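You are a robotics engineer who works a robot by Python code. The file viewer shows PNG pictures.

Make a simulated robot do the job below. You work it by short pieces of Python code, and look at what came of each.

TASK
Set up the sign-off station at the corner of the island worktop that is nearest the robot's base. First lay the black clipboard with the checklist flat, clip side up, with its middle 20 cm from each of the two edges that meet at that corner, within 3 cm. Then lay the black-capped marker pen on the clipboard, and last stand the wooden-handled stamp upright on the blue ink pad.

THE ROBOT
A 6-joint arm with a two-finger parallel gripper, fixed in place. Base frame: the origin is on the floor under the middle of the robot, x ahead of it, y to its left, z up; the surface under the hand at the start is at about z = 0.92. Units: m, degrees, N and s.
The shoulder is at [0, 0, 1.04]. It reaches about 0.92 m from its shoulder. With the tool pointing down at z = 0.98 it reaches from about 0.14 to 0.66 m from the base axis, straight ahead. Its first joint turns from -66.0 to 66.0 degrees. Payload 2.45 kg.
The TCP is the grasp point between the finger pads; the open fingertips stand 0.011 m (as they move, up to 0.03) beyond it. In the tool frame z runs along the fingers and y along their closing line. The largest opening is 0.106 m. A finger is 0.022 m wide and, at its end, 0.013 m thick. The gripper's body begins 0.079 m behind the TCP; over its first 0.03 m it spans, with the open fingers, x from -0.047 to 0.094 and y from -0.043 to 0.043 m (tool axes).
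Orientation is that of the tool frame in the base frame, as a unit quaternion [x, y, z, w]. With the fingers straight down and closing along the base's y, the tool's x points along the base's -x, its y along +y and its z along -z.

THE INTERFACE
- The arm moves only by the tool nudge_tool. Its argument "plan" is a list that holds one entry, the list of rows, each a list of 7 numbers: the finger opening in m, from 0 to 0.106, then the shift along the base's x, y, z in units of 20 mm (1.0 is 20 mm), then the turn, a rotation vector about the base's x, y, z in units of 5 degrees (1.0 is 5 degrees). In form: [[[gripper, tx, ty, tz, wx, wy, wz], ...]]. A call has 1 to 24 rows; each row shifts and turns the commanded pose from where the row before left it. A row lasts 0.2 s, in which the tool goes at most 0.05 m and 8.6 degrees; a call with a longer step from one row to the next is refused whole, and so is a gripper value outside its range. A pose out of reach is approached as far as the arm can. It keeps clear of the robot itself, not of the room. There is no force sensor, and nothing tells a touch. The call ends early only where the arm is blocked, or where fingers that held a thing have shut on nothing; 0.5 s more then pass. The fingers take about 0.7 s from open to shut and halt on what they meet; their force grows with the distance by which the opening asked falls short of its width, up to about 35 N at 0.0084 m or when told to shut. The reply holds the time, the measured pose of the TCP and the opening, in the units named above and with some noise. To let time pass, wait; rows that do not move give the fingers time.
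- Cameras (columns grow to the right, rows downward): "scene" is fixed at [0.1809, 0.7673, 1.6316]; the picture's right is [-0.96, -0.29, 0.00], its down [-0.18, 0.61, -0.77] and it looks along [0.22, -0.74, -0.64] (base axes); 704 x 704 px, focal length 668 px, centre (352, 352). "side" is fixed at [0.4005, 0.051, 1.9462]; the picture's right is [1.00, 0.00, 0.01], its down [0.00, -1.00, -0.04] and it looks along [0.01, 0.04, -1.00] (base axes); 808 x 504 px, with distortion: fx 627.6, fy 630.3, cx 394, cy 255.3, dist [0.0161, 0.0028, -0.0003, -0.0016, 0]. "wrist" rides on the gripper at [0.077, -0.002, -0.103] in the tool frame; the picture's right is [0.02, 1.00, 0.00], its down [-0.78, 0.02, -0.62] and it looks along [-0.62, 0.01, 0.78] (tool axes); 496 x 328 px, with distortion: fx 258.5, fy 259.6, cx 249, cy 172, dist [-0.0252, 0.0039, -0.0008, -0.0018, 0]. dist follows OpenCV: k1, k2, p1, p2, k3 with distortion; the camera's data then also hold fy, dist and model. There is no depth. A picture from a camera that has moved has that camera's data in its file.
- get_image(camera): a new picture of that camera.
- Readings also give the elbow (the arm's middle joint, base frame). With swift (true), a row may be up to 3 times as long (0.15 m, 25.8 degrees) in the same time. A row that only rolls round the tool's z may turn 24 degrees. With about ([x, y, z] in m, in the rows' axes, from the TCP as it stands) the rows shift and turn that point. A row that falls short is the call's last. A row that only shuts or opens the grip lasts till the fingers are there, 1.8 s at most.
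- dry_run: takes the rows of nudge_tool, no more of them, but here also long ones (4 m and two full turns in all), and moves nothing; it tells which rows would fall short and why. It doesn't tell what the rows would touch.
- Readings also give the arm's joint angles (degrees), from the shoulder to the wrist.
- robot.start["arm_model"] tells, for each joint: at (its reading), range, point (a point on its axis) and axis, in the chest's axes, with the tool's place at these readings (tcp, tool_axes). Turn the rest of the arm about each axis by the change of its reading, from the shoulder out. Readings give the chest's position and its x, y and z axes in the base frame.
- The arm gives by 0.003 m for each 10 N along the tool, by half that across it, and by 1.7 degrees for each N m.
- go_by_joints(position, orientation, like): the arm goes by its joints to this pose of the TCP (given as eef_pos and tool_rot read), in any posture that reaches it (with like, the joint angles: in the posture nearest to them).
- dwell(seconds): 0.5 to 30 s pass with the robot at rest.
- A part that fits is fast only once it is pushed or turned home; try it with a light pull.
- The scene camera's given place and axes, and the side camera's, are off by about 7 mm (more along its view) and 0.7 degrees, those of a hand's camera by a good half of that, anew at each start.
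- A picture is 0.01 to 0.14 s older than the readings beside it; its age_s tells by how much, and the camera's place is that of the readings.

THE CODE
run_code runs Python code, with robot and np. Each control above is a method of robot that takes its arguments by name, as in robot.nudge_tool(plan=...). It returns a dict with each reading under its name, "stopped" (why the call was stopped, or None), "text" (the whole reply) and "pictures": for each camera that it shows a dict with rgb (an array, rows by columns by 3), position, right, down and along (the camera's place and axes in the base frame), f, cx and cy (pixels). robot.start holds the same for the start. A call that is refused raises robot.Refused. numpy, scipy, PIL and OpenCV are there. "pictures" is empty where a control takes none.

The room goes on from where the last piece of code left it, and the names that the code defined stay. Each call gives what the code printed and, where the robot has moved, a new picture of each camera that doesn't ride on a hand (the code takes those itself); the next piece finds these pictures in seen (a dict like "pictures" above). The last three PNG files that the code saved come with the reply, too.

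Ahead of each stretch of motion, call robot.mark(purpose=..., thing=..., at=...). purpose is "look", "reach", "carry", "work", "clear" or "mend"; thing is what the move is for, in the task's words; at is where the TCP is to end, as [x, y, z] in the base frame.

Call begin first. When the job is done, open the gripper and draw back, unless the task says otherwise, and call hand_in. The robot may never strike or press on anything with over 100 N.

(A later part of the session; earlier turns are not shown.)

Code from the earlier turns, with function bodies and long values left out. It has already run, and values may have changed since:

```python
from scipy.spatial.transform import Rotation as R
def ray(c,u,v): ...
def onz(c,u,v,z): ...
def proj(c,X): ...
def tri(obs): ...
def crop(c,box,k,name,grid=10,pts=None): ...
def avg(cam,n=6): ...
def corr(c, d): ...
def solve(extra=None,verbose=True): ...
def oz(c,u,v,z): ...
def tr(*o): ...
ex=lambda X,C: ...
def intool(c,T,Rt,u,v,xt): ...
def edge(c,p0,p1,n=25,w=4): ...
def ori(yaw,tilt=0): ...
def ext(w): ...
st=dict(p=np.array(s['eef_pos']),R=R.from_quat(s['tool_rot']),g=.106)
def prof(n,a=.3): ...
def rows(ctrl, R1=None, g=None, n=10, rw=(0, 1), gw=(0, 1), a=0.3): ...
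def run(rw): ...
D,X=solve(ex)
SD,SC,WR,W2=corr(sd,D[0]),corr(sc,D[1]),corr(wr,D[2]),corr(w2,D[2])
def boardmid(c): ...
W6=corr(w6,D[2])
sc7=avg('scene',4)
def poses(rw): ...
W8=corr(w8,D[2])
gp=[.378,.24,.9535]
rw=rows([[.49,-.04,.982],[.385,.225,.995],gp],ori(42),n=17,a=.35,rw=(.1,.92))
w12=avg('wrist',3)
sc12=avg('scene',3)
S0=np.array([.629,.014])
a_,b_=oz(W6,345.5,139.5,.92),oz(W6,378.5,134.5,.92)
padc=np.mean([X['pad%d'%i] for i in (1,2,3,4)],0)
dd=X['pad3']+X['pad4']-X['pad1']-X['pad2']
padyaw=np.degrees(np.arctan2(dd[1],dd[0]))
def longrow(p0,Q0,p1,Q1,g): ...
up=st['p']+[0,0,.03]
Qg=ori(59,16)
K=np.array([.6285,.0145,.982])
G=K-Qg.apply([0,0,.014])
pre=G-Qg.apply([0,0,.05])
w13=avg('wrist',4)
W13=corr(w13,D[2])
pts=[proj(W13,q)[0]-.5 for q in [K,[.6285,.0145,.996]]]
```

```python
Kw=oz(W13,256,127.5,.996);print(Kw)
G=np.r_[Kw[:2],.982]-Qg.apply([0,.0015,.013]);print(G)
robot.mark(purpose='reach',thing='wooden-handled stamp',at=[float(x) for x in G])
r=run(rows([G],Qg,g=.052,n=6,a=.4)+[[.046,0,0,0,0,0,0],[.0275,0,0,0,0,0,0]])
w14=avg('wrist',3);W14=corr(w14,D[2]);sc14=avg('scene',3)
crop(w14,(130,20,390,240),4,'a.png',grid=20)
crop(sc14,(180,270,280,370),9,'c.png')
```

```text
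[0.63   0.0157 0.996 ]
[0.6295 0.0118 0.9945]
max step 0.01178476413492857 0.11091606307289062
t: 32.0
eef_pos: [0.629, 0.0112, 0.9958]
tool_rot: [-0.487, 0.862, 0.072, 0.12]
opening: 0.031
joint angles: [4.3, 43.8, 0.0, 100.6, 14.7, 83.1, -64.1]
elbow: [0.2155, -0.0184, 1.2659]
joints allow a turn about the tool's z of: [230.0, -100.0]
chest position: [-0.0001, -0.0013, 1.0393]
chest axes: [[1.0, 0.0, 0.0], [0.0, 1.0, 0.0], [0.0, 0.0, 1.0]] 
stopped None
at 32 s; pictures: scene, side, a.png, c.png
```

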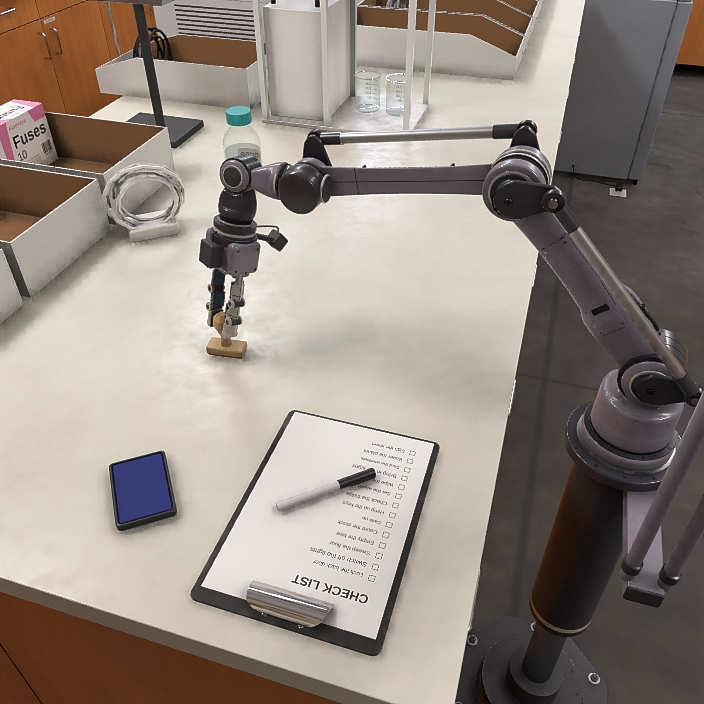

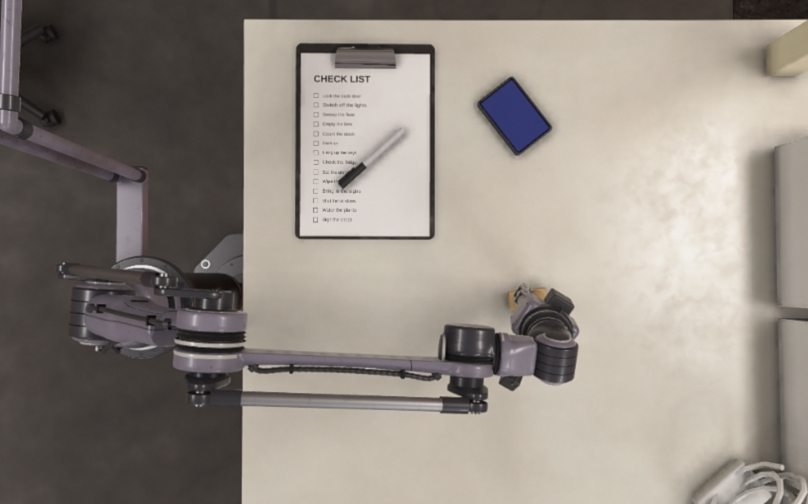

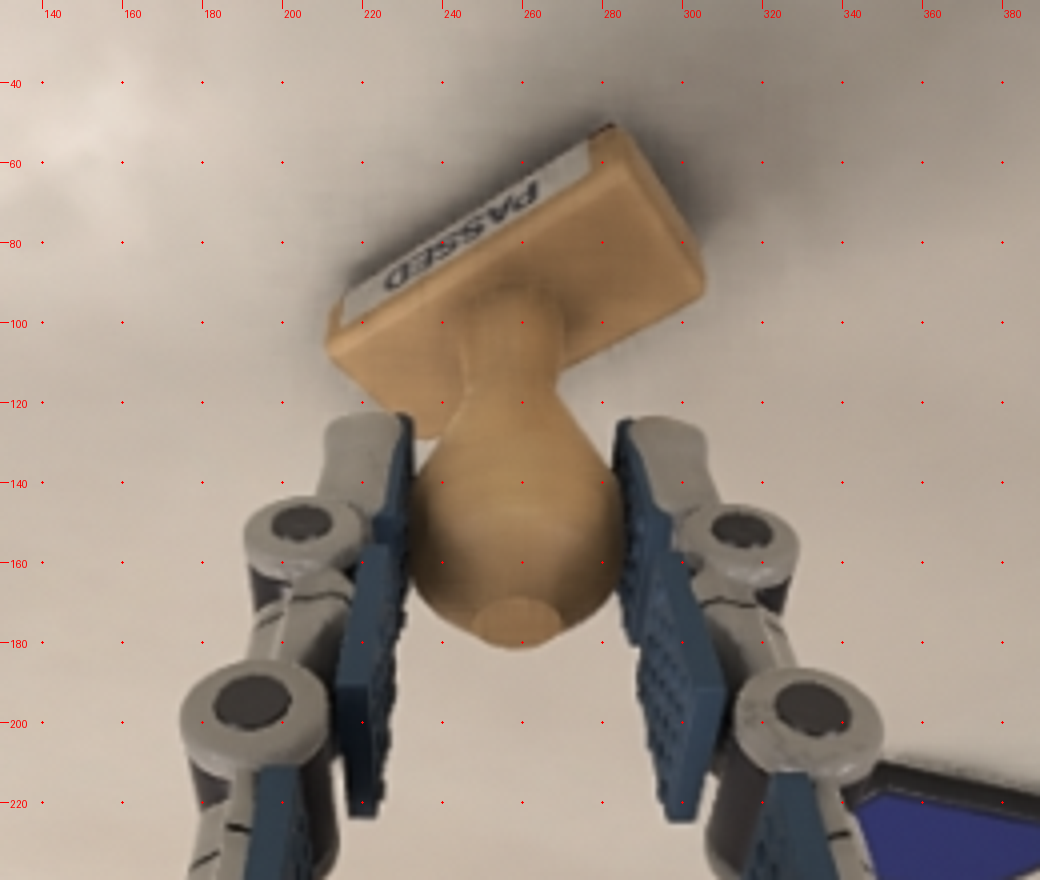

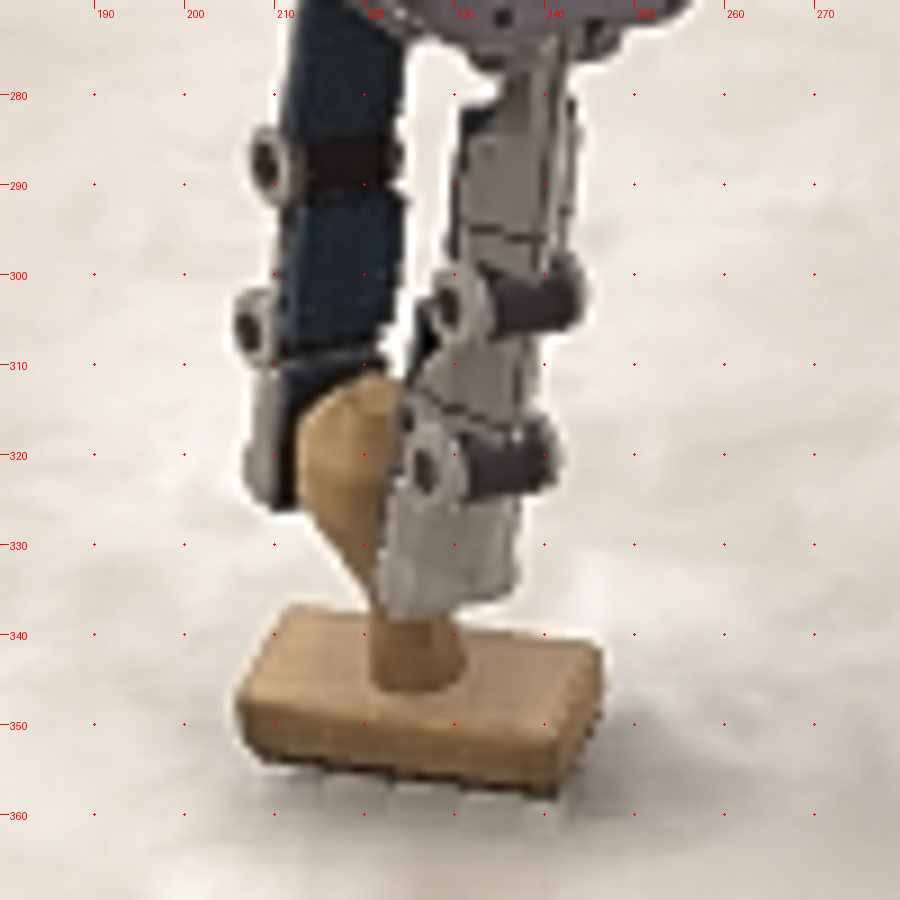

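```python
zg=st['p'][2];Qp=R.from_euler('z',-59,degrees=True)*st['R']
Pl=np.array([padc[0]-.004,padc[1],zg+.008])
robot.mark(purpose='carry',thing='wooden-handled stamp',at=[float(x) for x in Pl])
rw=rows([st['p']+[-.003,.01,.05],Pl+[0,-.03,.05],Pl+[0,0,.012]],Qp,n=18,a=.35,rw=(.07,.93))
r=run(rw)
w15=avg('wrist',4);W15=corr(w15,D[2]);sc15=avg('scene',3)
pts=[proj(W15,X['pad%d'%i])[0]-.5 for i in (1,2,3,4)];print(pts)
crop(w15,(130,0,390,220),5,'a.png',grid=10,pts=pts)
crop(sc15,(85,410,205,540),8,'c.png')
```

```text
max step 0.023416975745751422 5.111588456265023
t: 36.0
eef_pos: [0.6074, 0.3075, 1.0156]
tool_rot: [-0.003, 0.99, 0.002, 0.139]
opening: 0.031
joint angles: [-29.4, 49.8, 0.0, 91.8, -7.8, 75.9, 30.0]
elbow: [0.2093, 0.1167, 1.2401]
joints allow a turn about the tool's z of: [140.0, -200.0]
chest position: [-0.0001, -0.0013, 1.0393]
chest axes: [[1.0, 0.0, 0.0], [0.0, 1.0, 0.0], [0.0, 0.0, 1.0]] 
stopped None
[array([337.3218,  71.7878]), array([294.5672, -10.3075]), array([176.7664,  79.1775]), array([231.39  , 128.8179])]
at 36 s; pictures: scene, side, a.png, c.png
```

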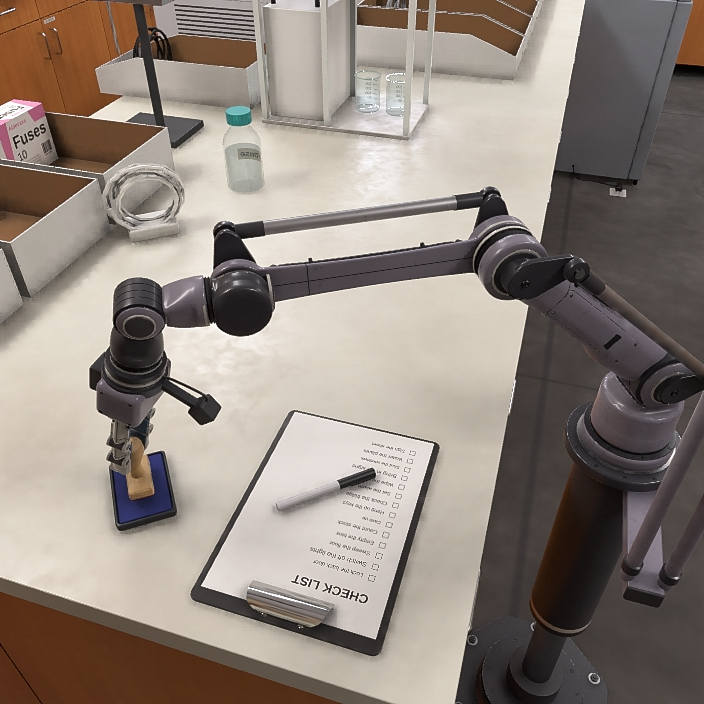

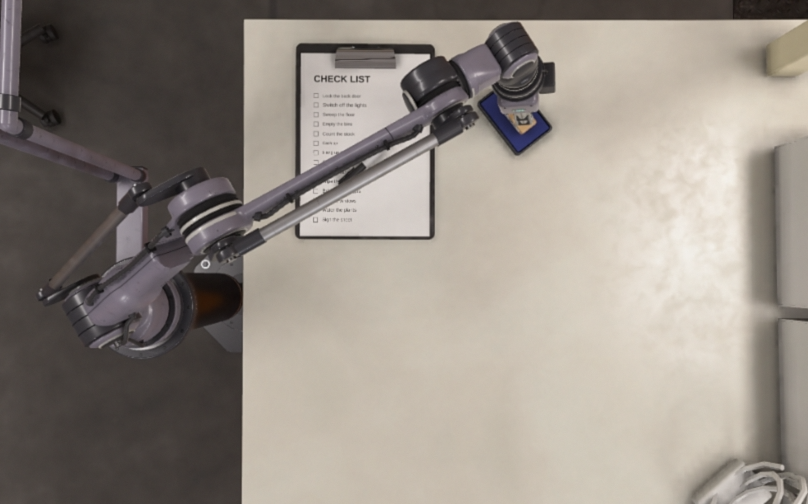

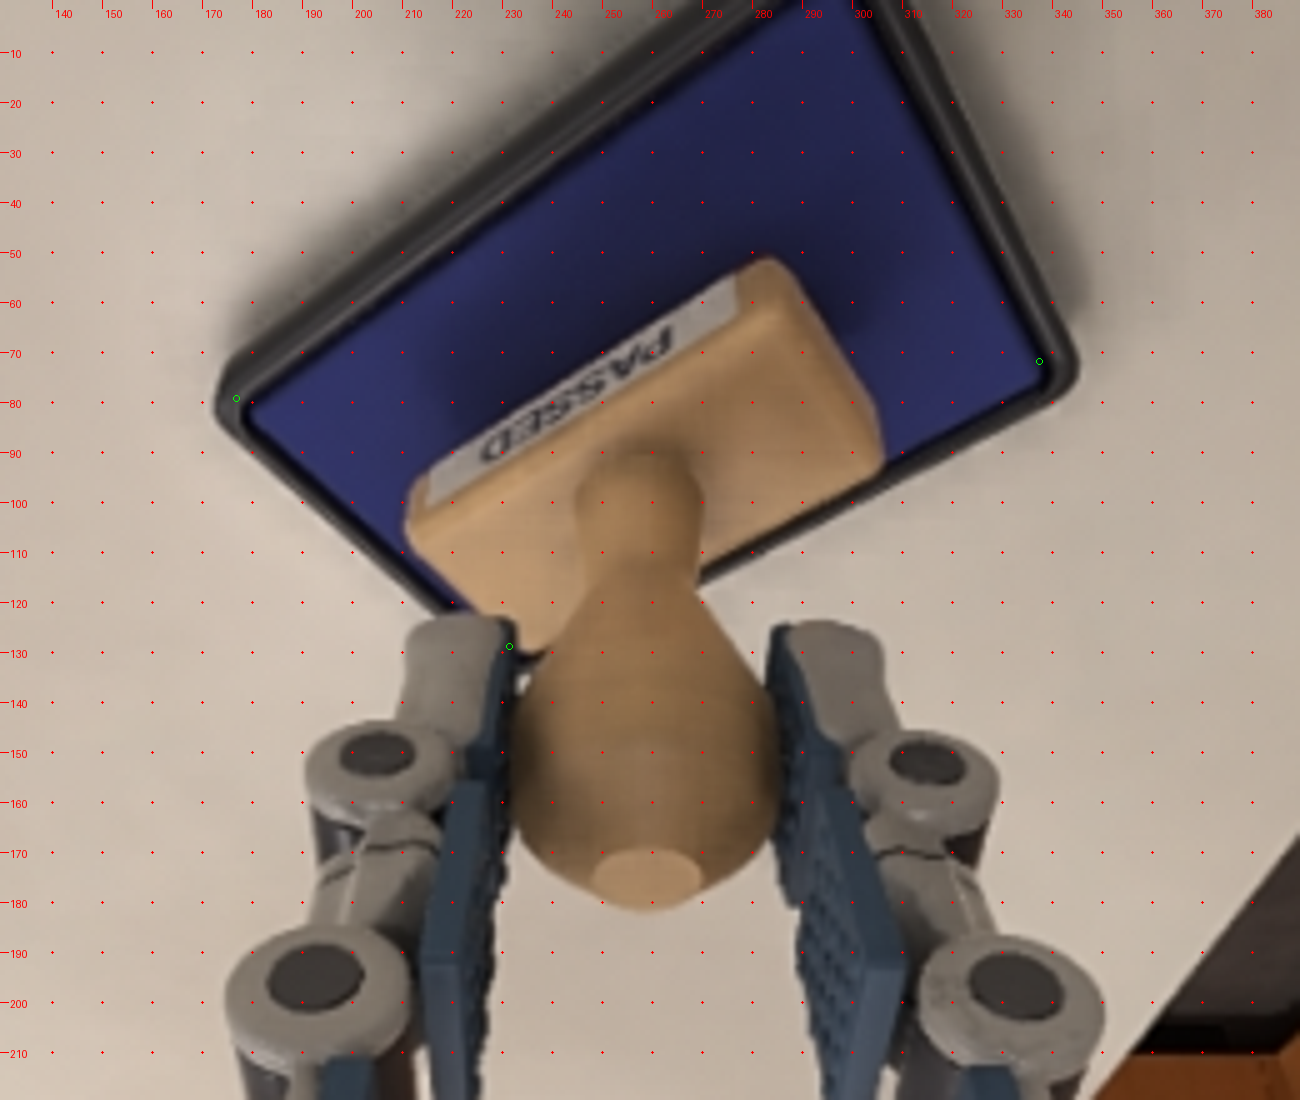

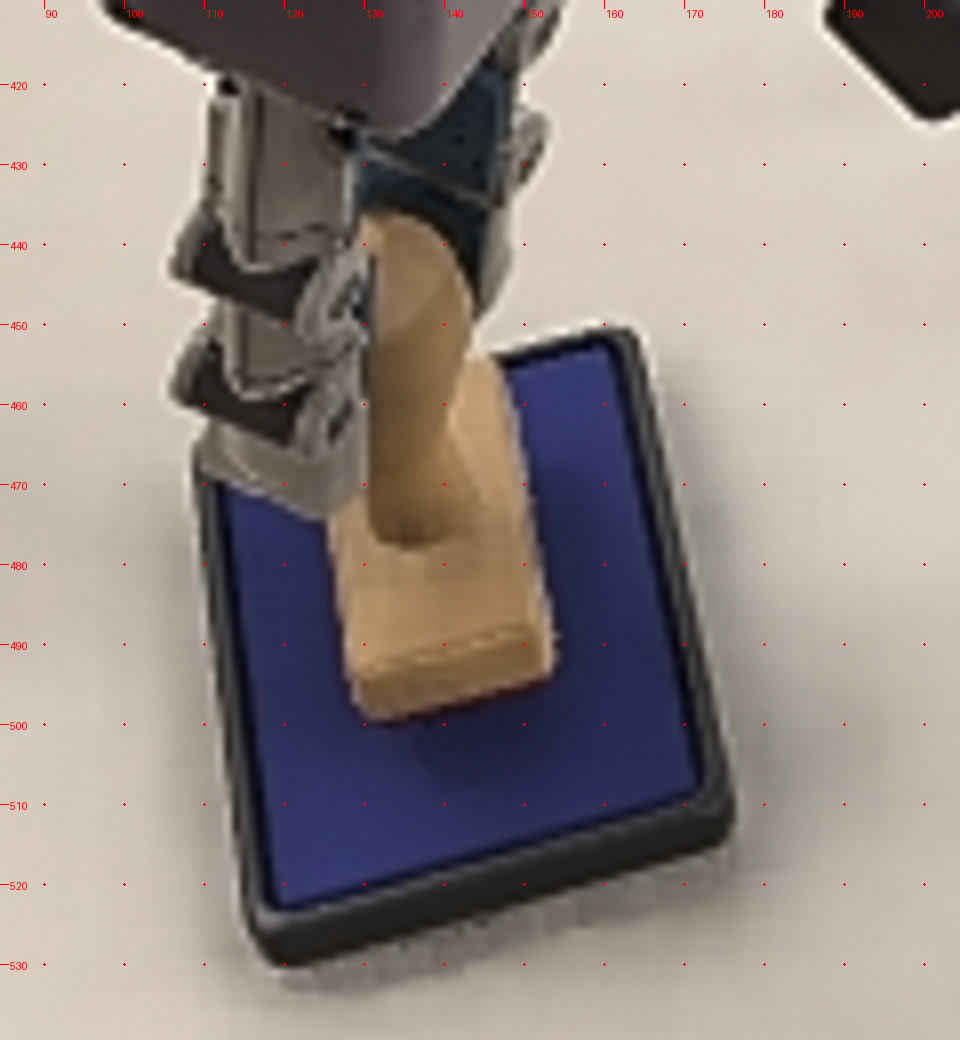

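```python
z0=st['p'][2]
r=run(rows([st['p']+[.001,.001,-.012]],None,n=5,a=.45))
print('went down',z0-st['p'][2])
w16=avg('wrist',4);W16=corr(w16,D[2]);sc16=avg('scene',3)
print(W15['position']-W16['position'])
crop(w16,(130,0,390,220),5,'a.png',grid=10)
crop(sc16,(85,410,205,540),8,'c.png')
```

```text
max step 0.003581925793115198 0.0
t: 37.5
eef_pos: [0.6079, 0.3111, 1.0066]
tool_rot: [0.001, 0.99, 0.003, 0.141]
opening: 0.031
joint angles: [-29.5, 50.0, 0.0, 93.4, -7.9, 75.8, 30.7]
elbow: [0.2101, 0.1186, 1.2397]
joints allow a turn about the tool's z of: [140.0, -200.0]
chest position: [-0.0002, -0.0013, 1.0393]
chest axes: [[1.0, 0.0, 0.0001], [0.0, 1.0, 0.0], [-0.0001, 0.0, 1.0]] 
stopped None
went down 0.009000000000000119
[ 0.0003 -0.0017  0.0103]
at 37 s; pictures: scene, side, a.png, c.png
```

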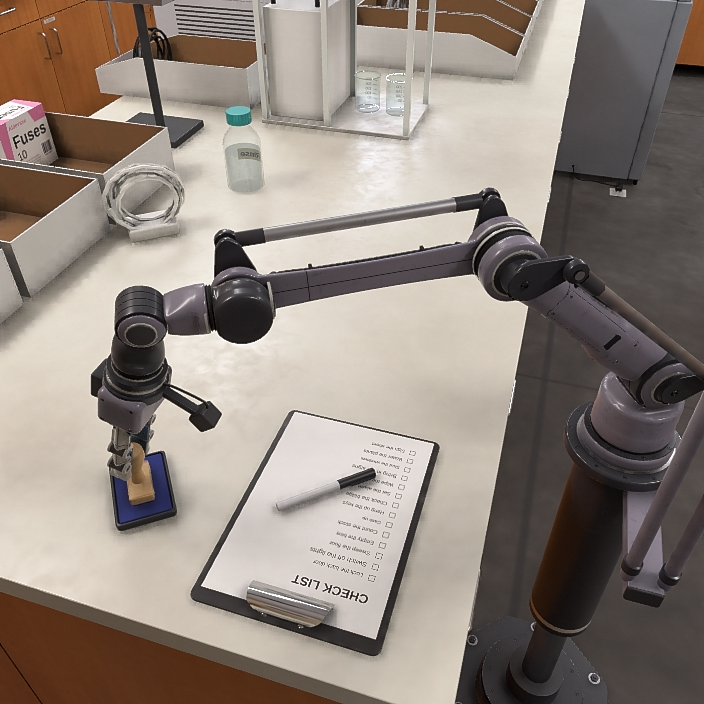

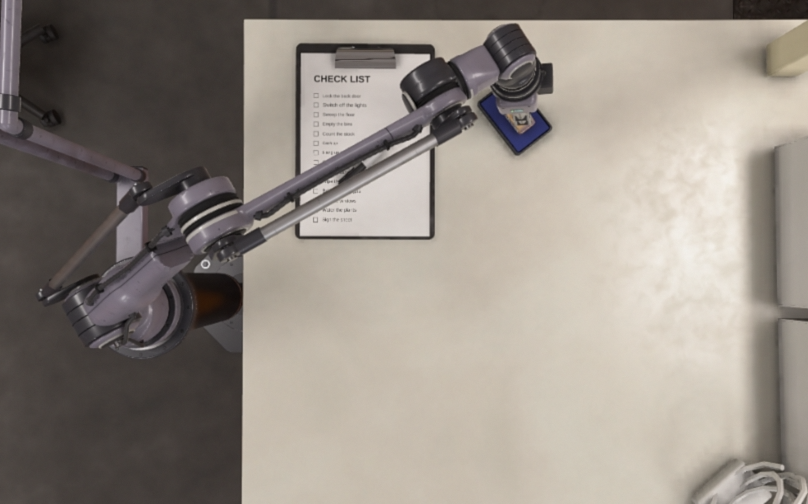

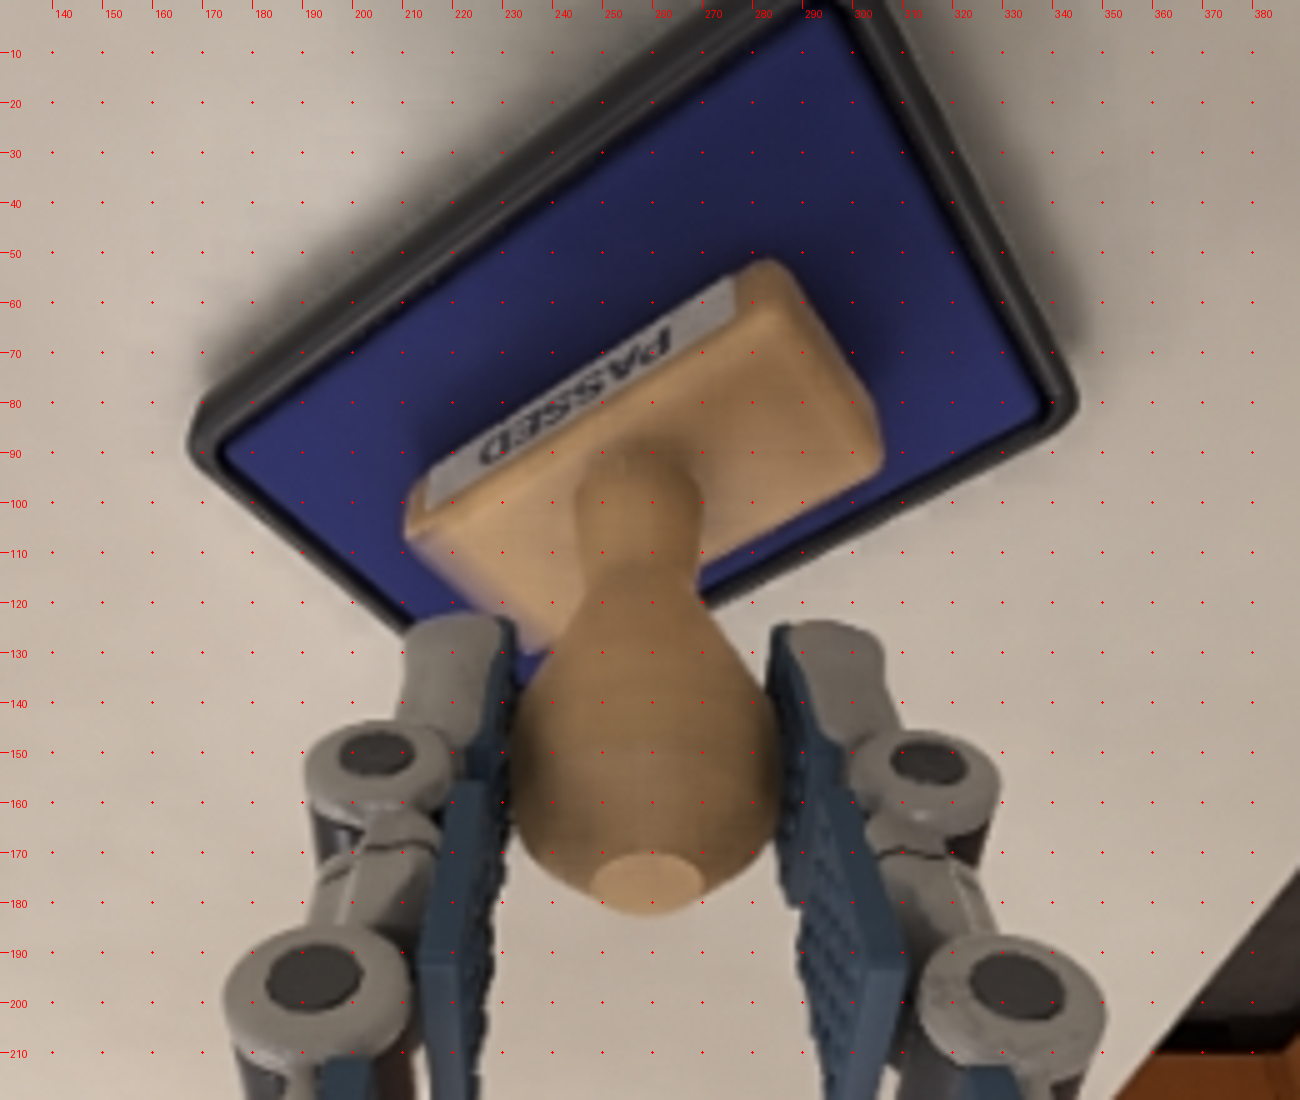

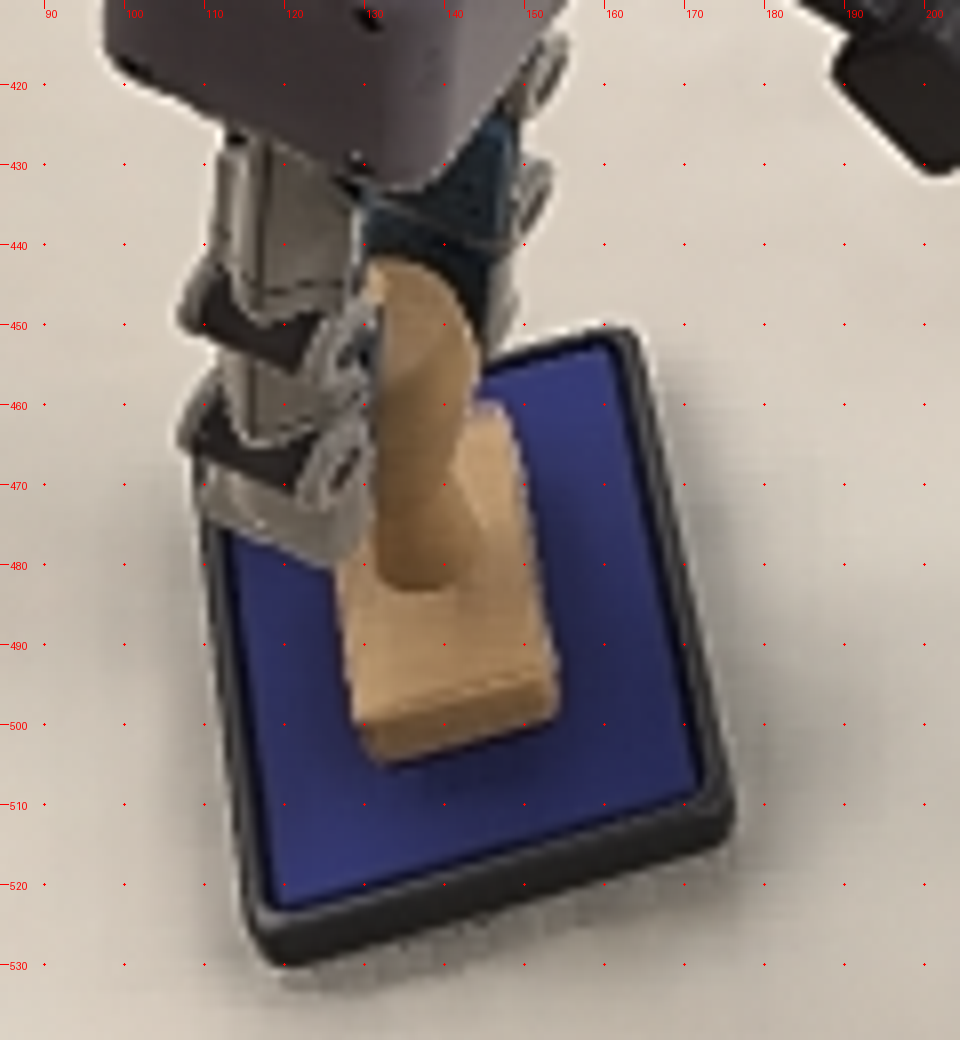

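```python
ax=st['R'].apply([0,0,1]);end=st['p']-ax*.13+[-.03,-.04,0]
robot.mark(purpose='clear',thing='wooden-handled stamp',at=[float(x) for x in end])
st['g']=.06
r=run([[.06,0,0,0,0,0,0]]+rows([st['p']-ax*.09,end],None,g=.09,n=8,a=.4))
wE=avg('wrist',3);scE=avg('scene',3);sdE=avg('side',3)
crop(wE,(0,0,496,328),2,'a.png',grid=40)
crop(scE,(70,380,480,704),3,'b.png',grid=40)
crop(sdE,(230,0,600,270),3,'c.png',grid=40)
for nm,c in (('before',sc7),('end',scE)):
    print(nm,edge(c,(203,603),(365,653),4,3).ravel(),edge(c,(435,462),(390,630),3,3).ravel())
```

```text
max step 0.026612323693670798 0.0
t: 40.2
eef_pos: [0.543, 0.2686, 1.1294]
tool_rot: [0.002, 0.99, 0.003, 0.141]
opening: 0.0887
joint angles: [-29.2, 31.8, 0.0, 82.0, -7.8, 75.7, 30.3]
elbow: [0.1414, 0.0796, 1.3057]
joints allow a turn about the tool's z of: [140.0, -200.0]
chest position: [-0.0001, -0.0013, 1.0393]
chest axes: [[1.0, 0.0, 0.0], [0.0, 1.0, 0.0], [0.0, 0.0, 1.0]] 
stopped None
before [202.8525 603.4778 256.7641 620.4311 310.7051 637.2889 364.6461 654.1466] [435.3864 462.1035 411.3409 545.6895 387.1022 629.2238]
end [202.9115 603.2867 256.882  620.0489 310.8231 636.9066 364.7641 653.7644] [435.     462.     410.9545 545.586  387.1022 629.2238]
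at 40 s; pictures: scene, side, a.png, b.png, c.png
```

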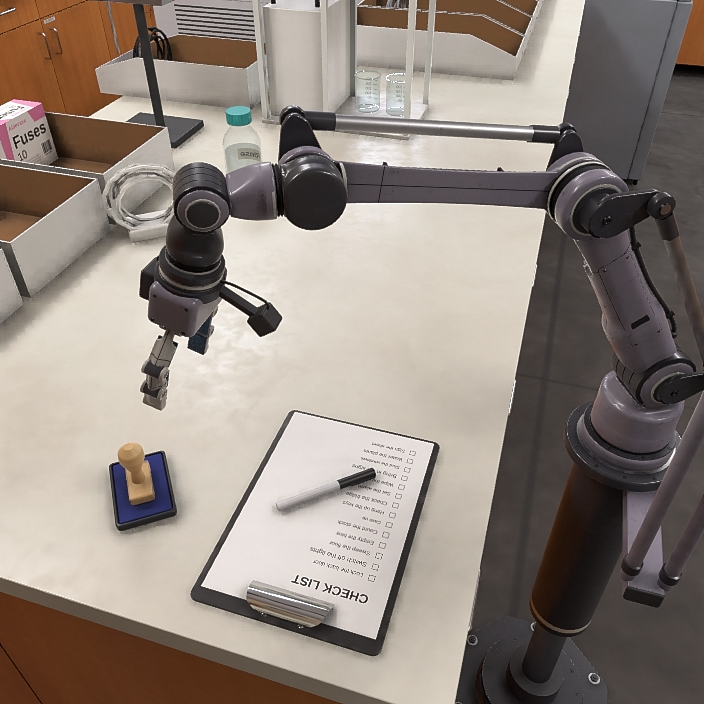

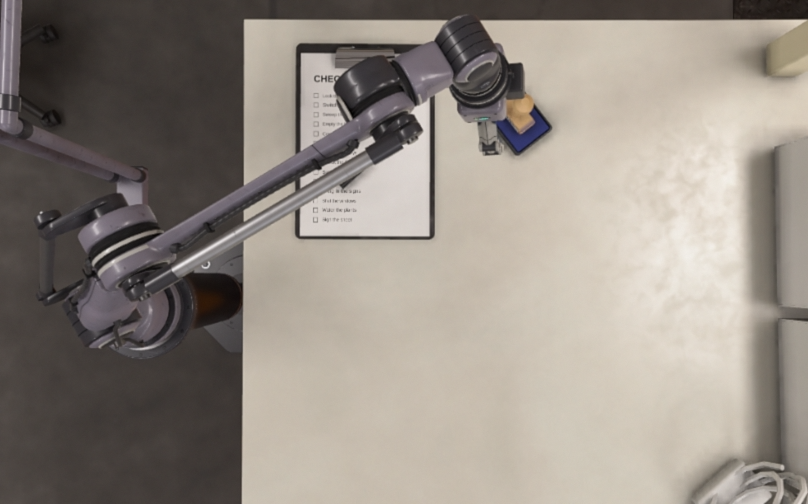

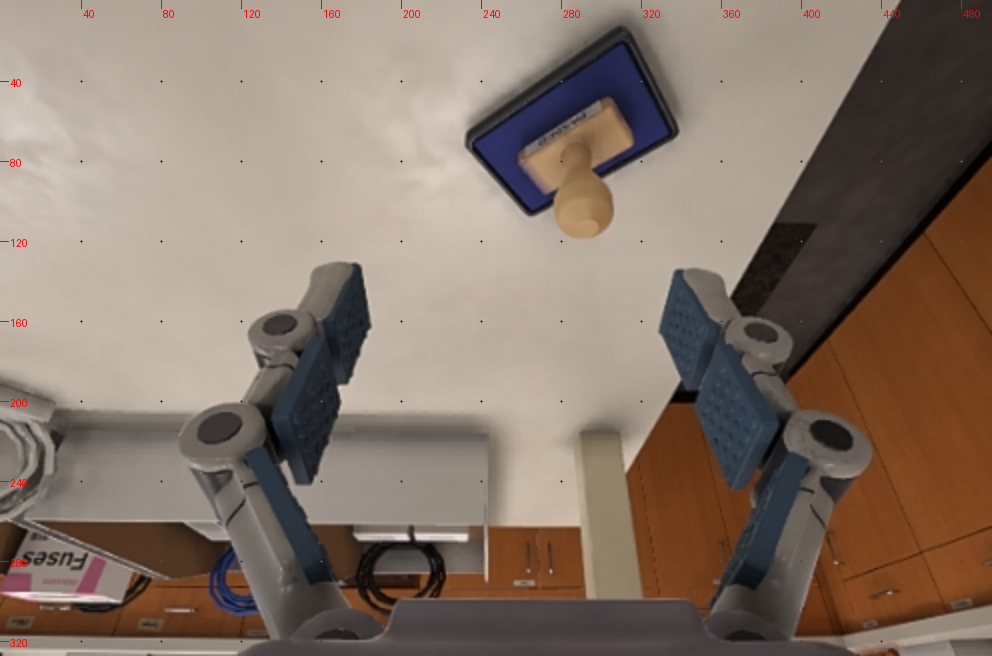

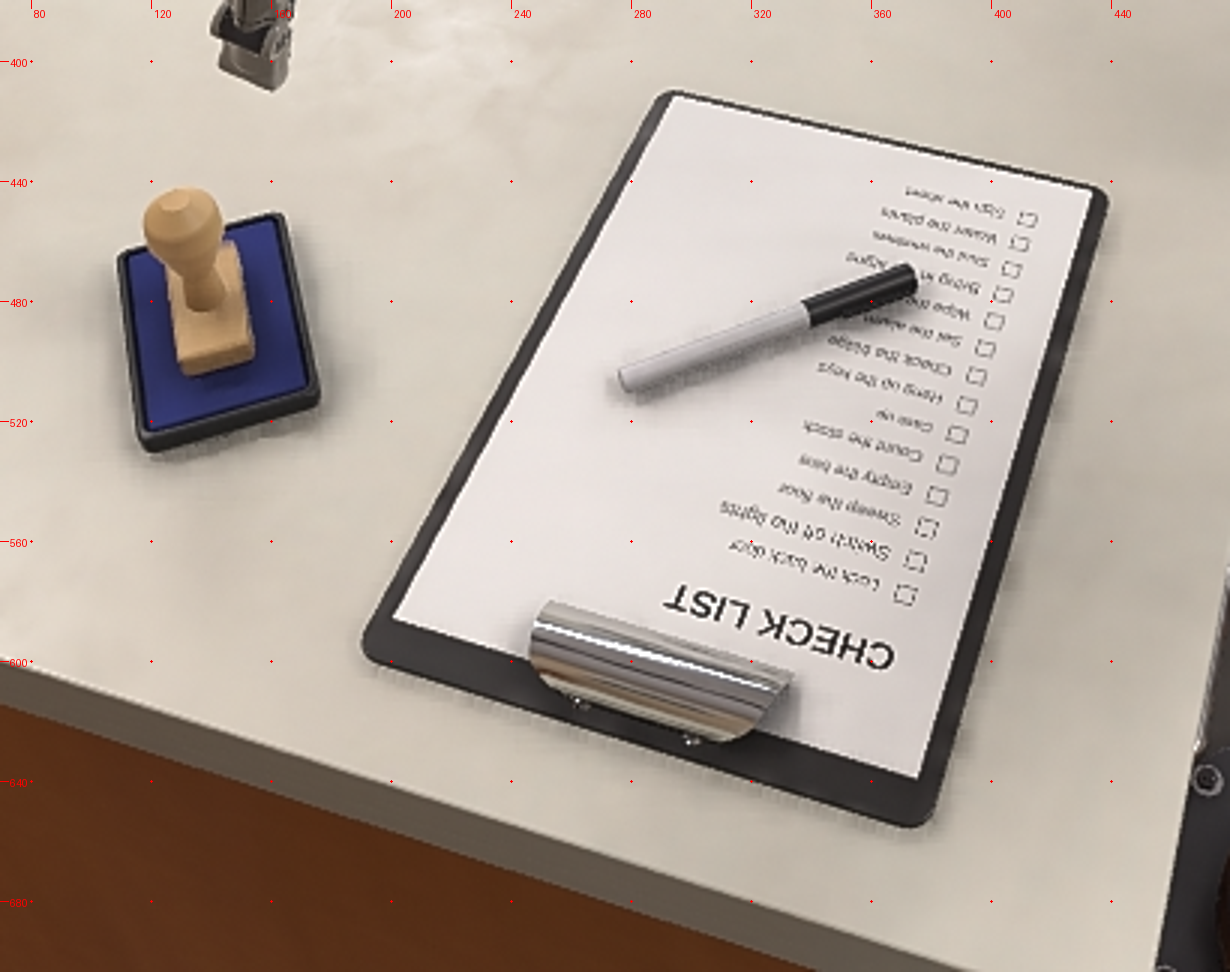

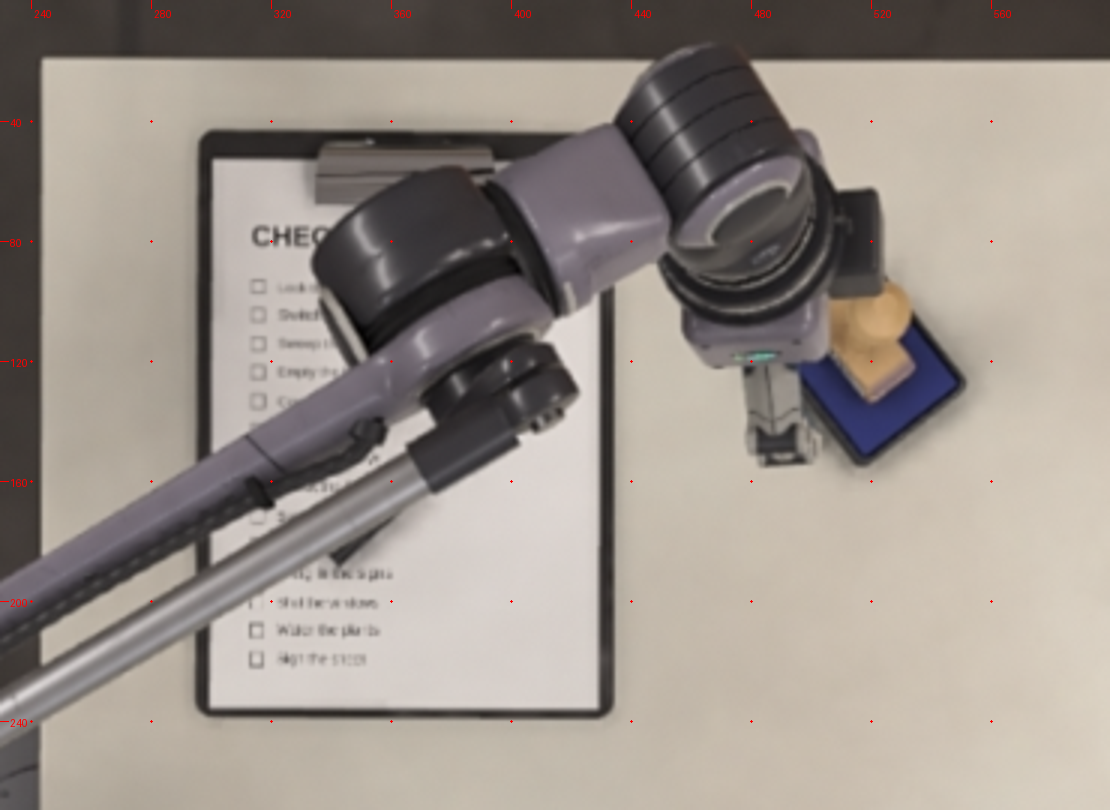

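Request:
hand_in()

```text
Handed in.
```

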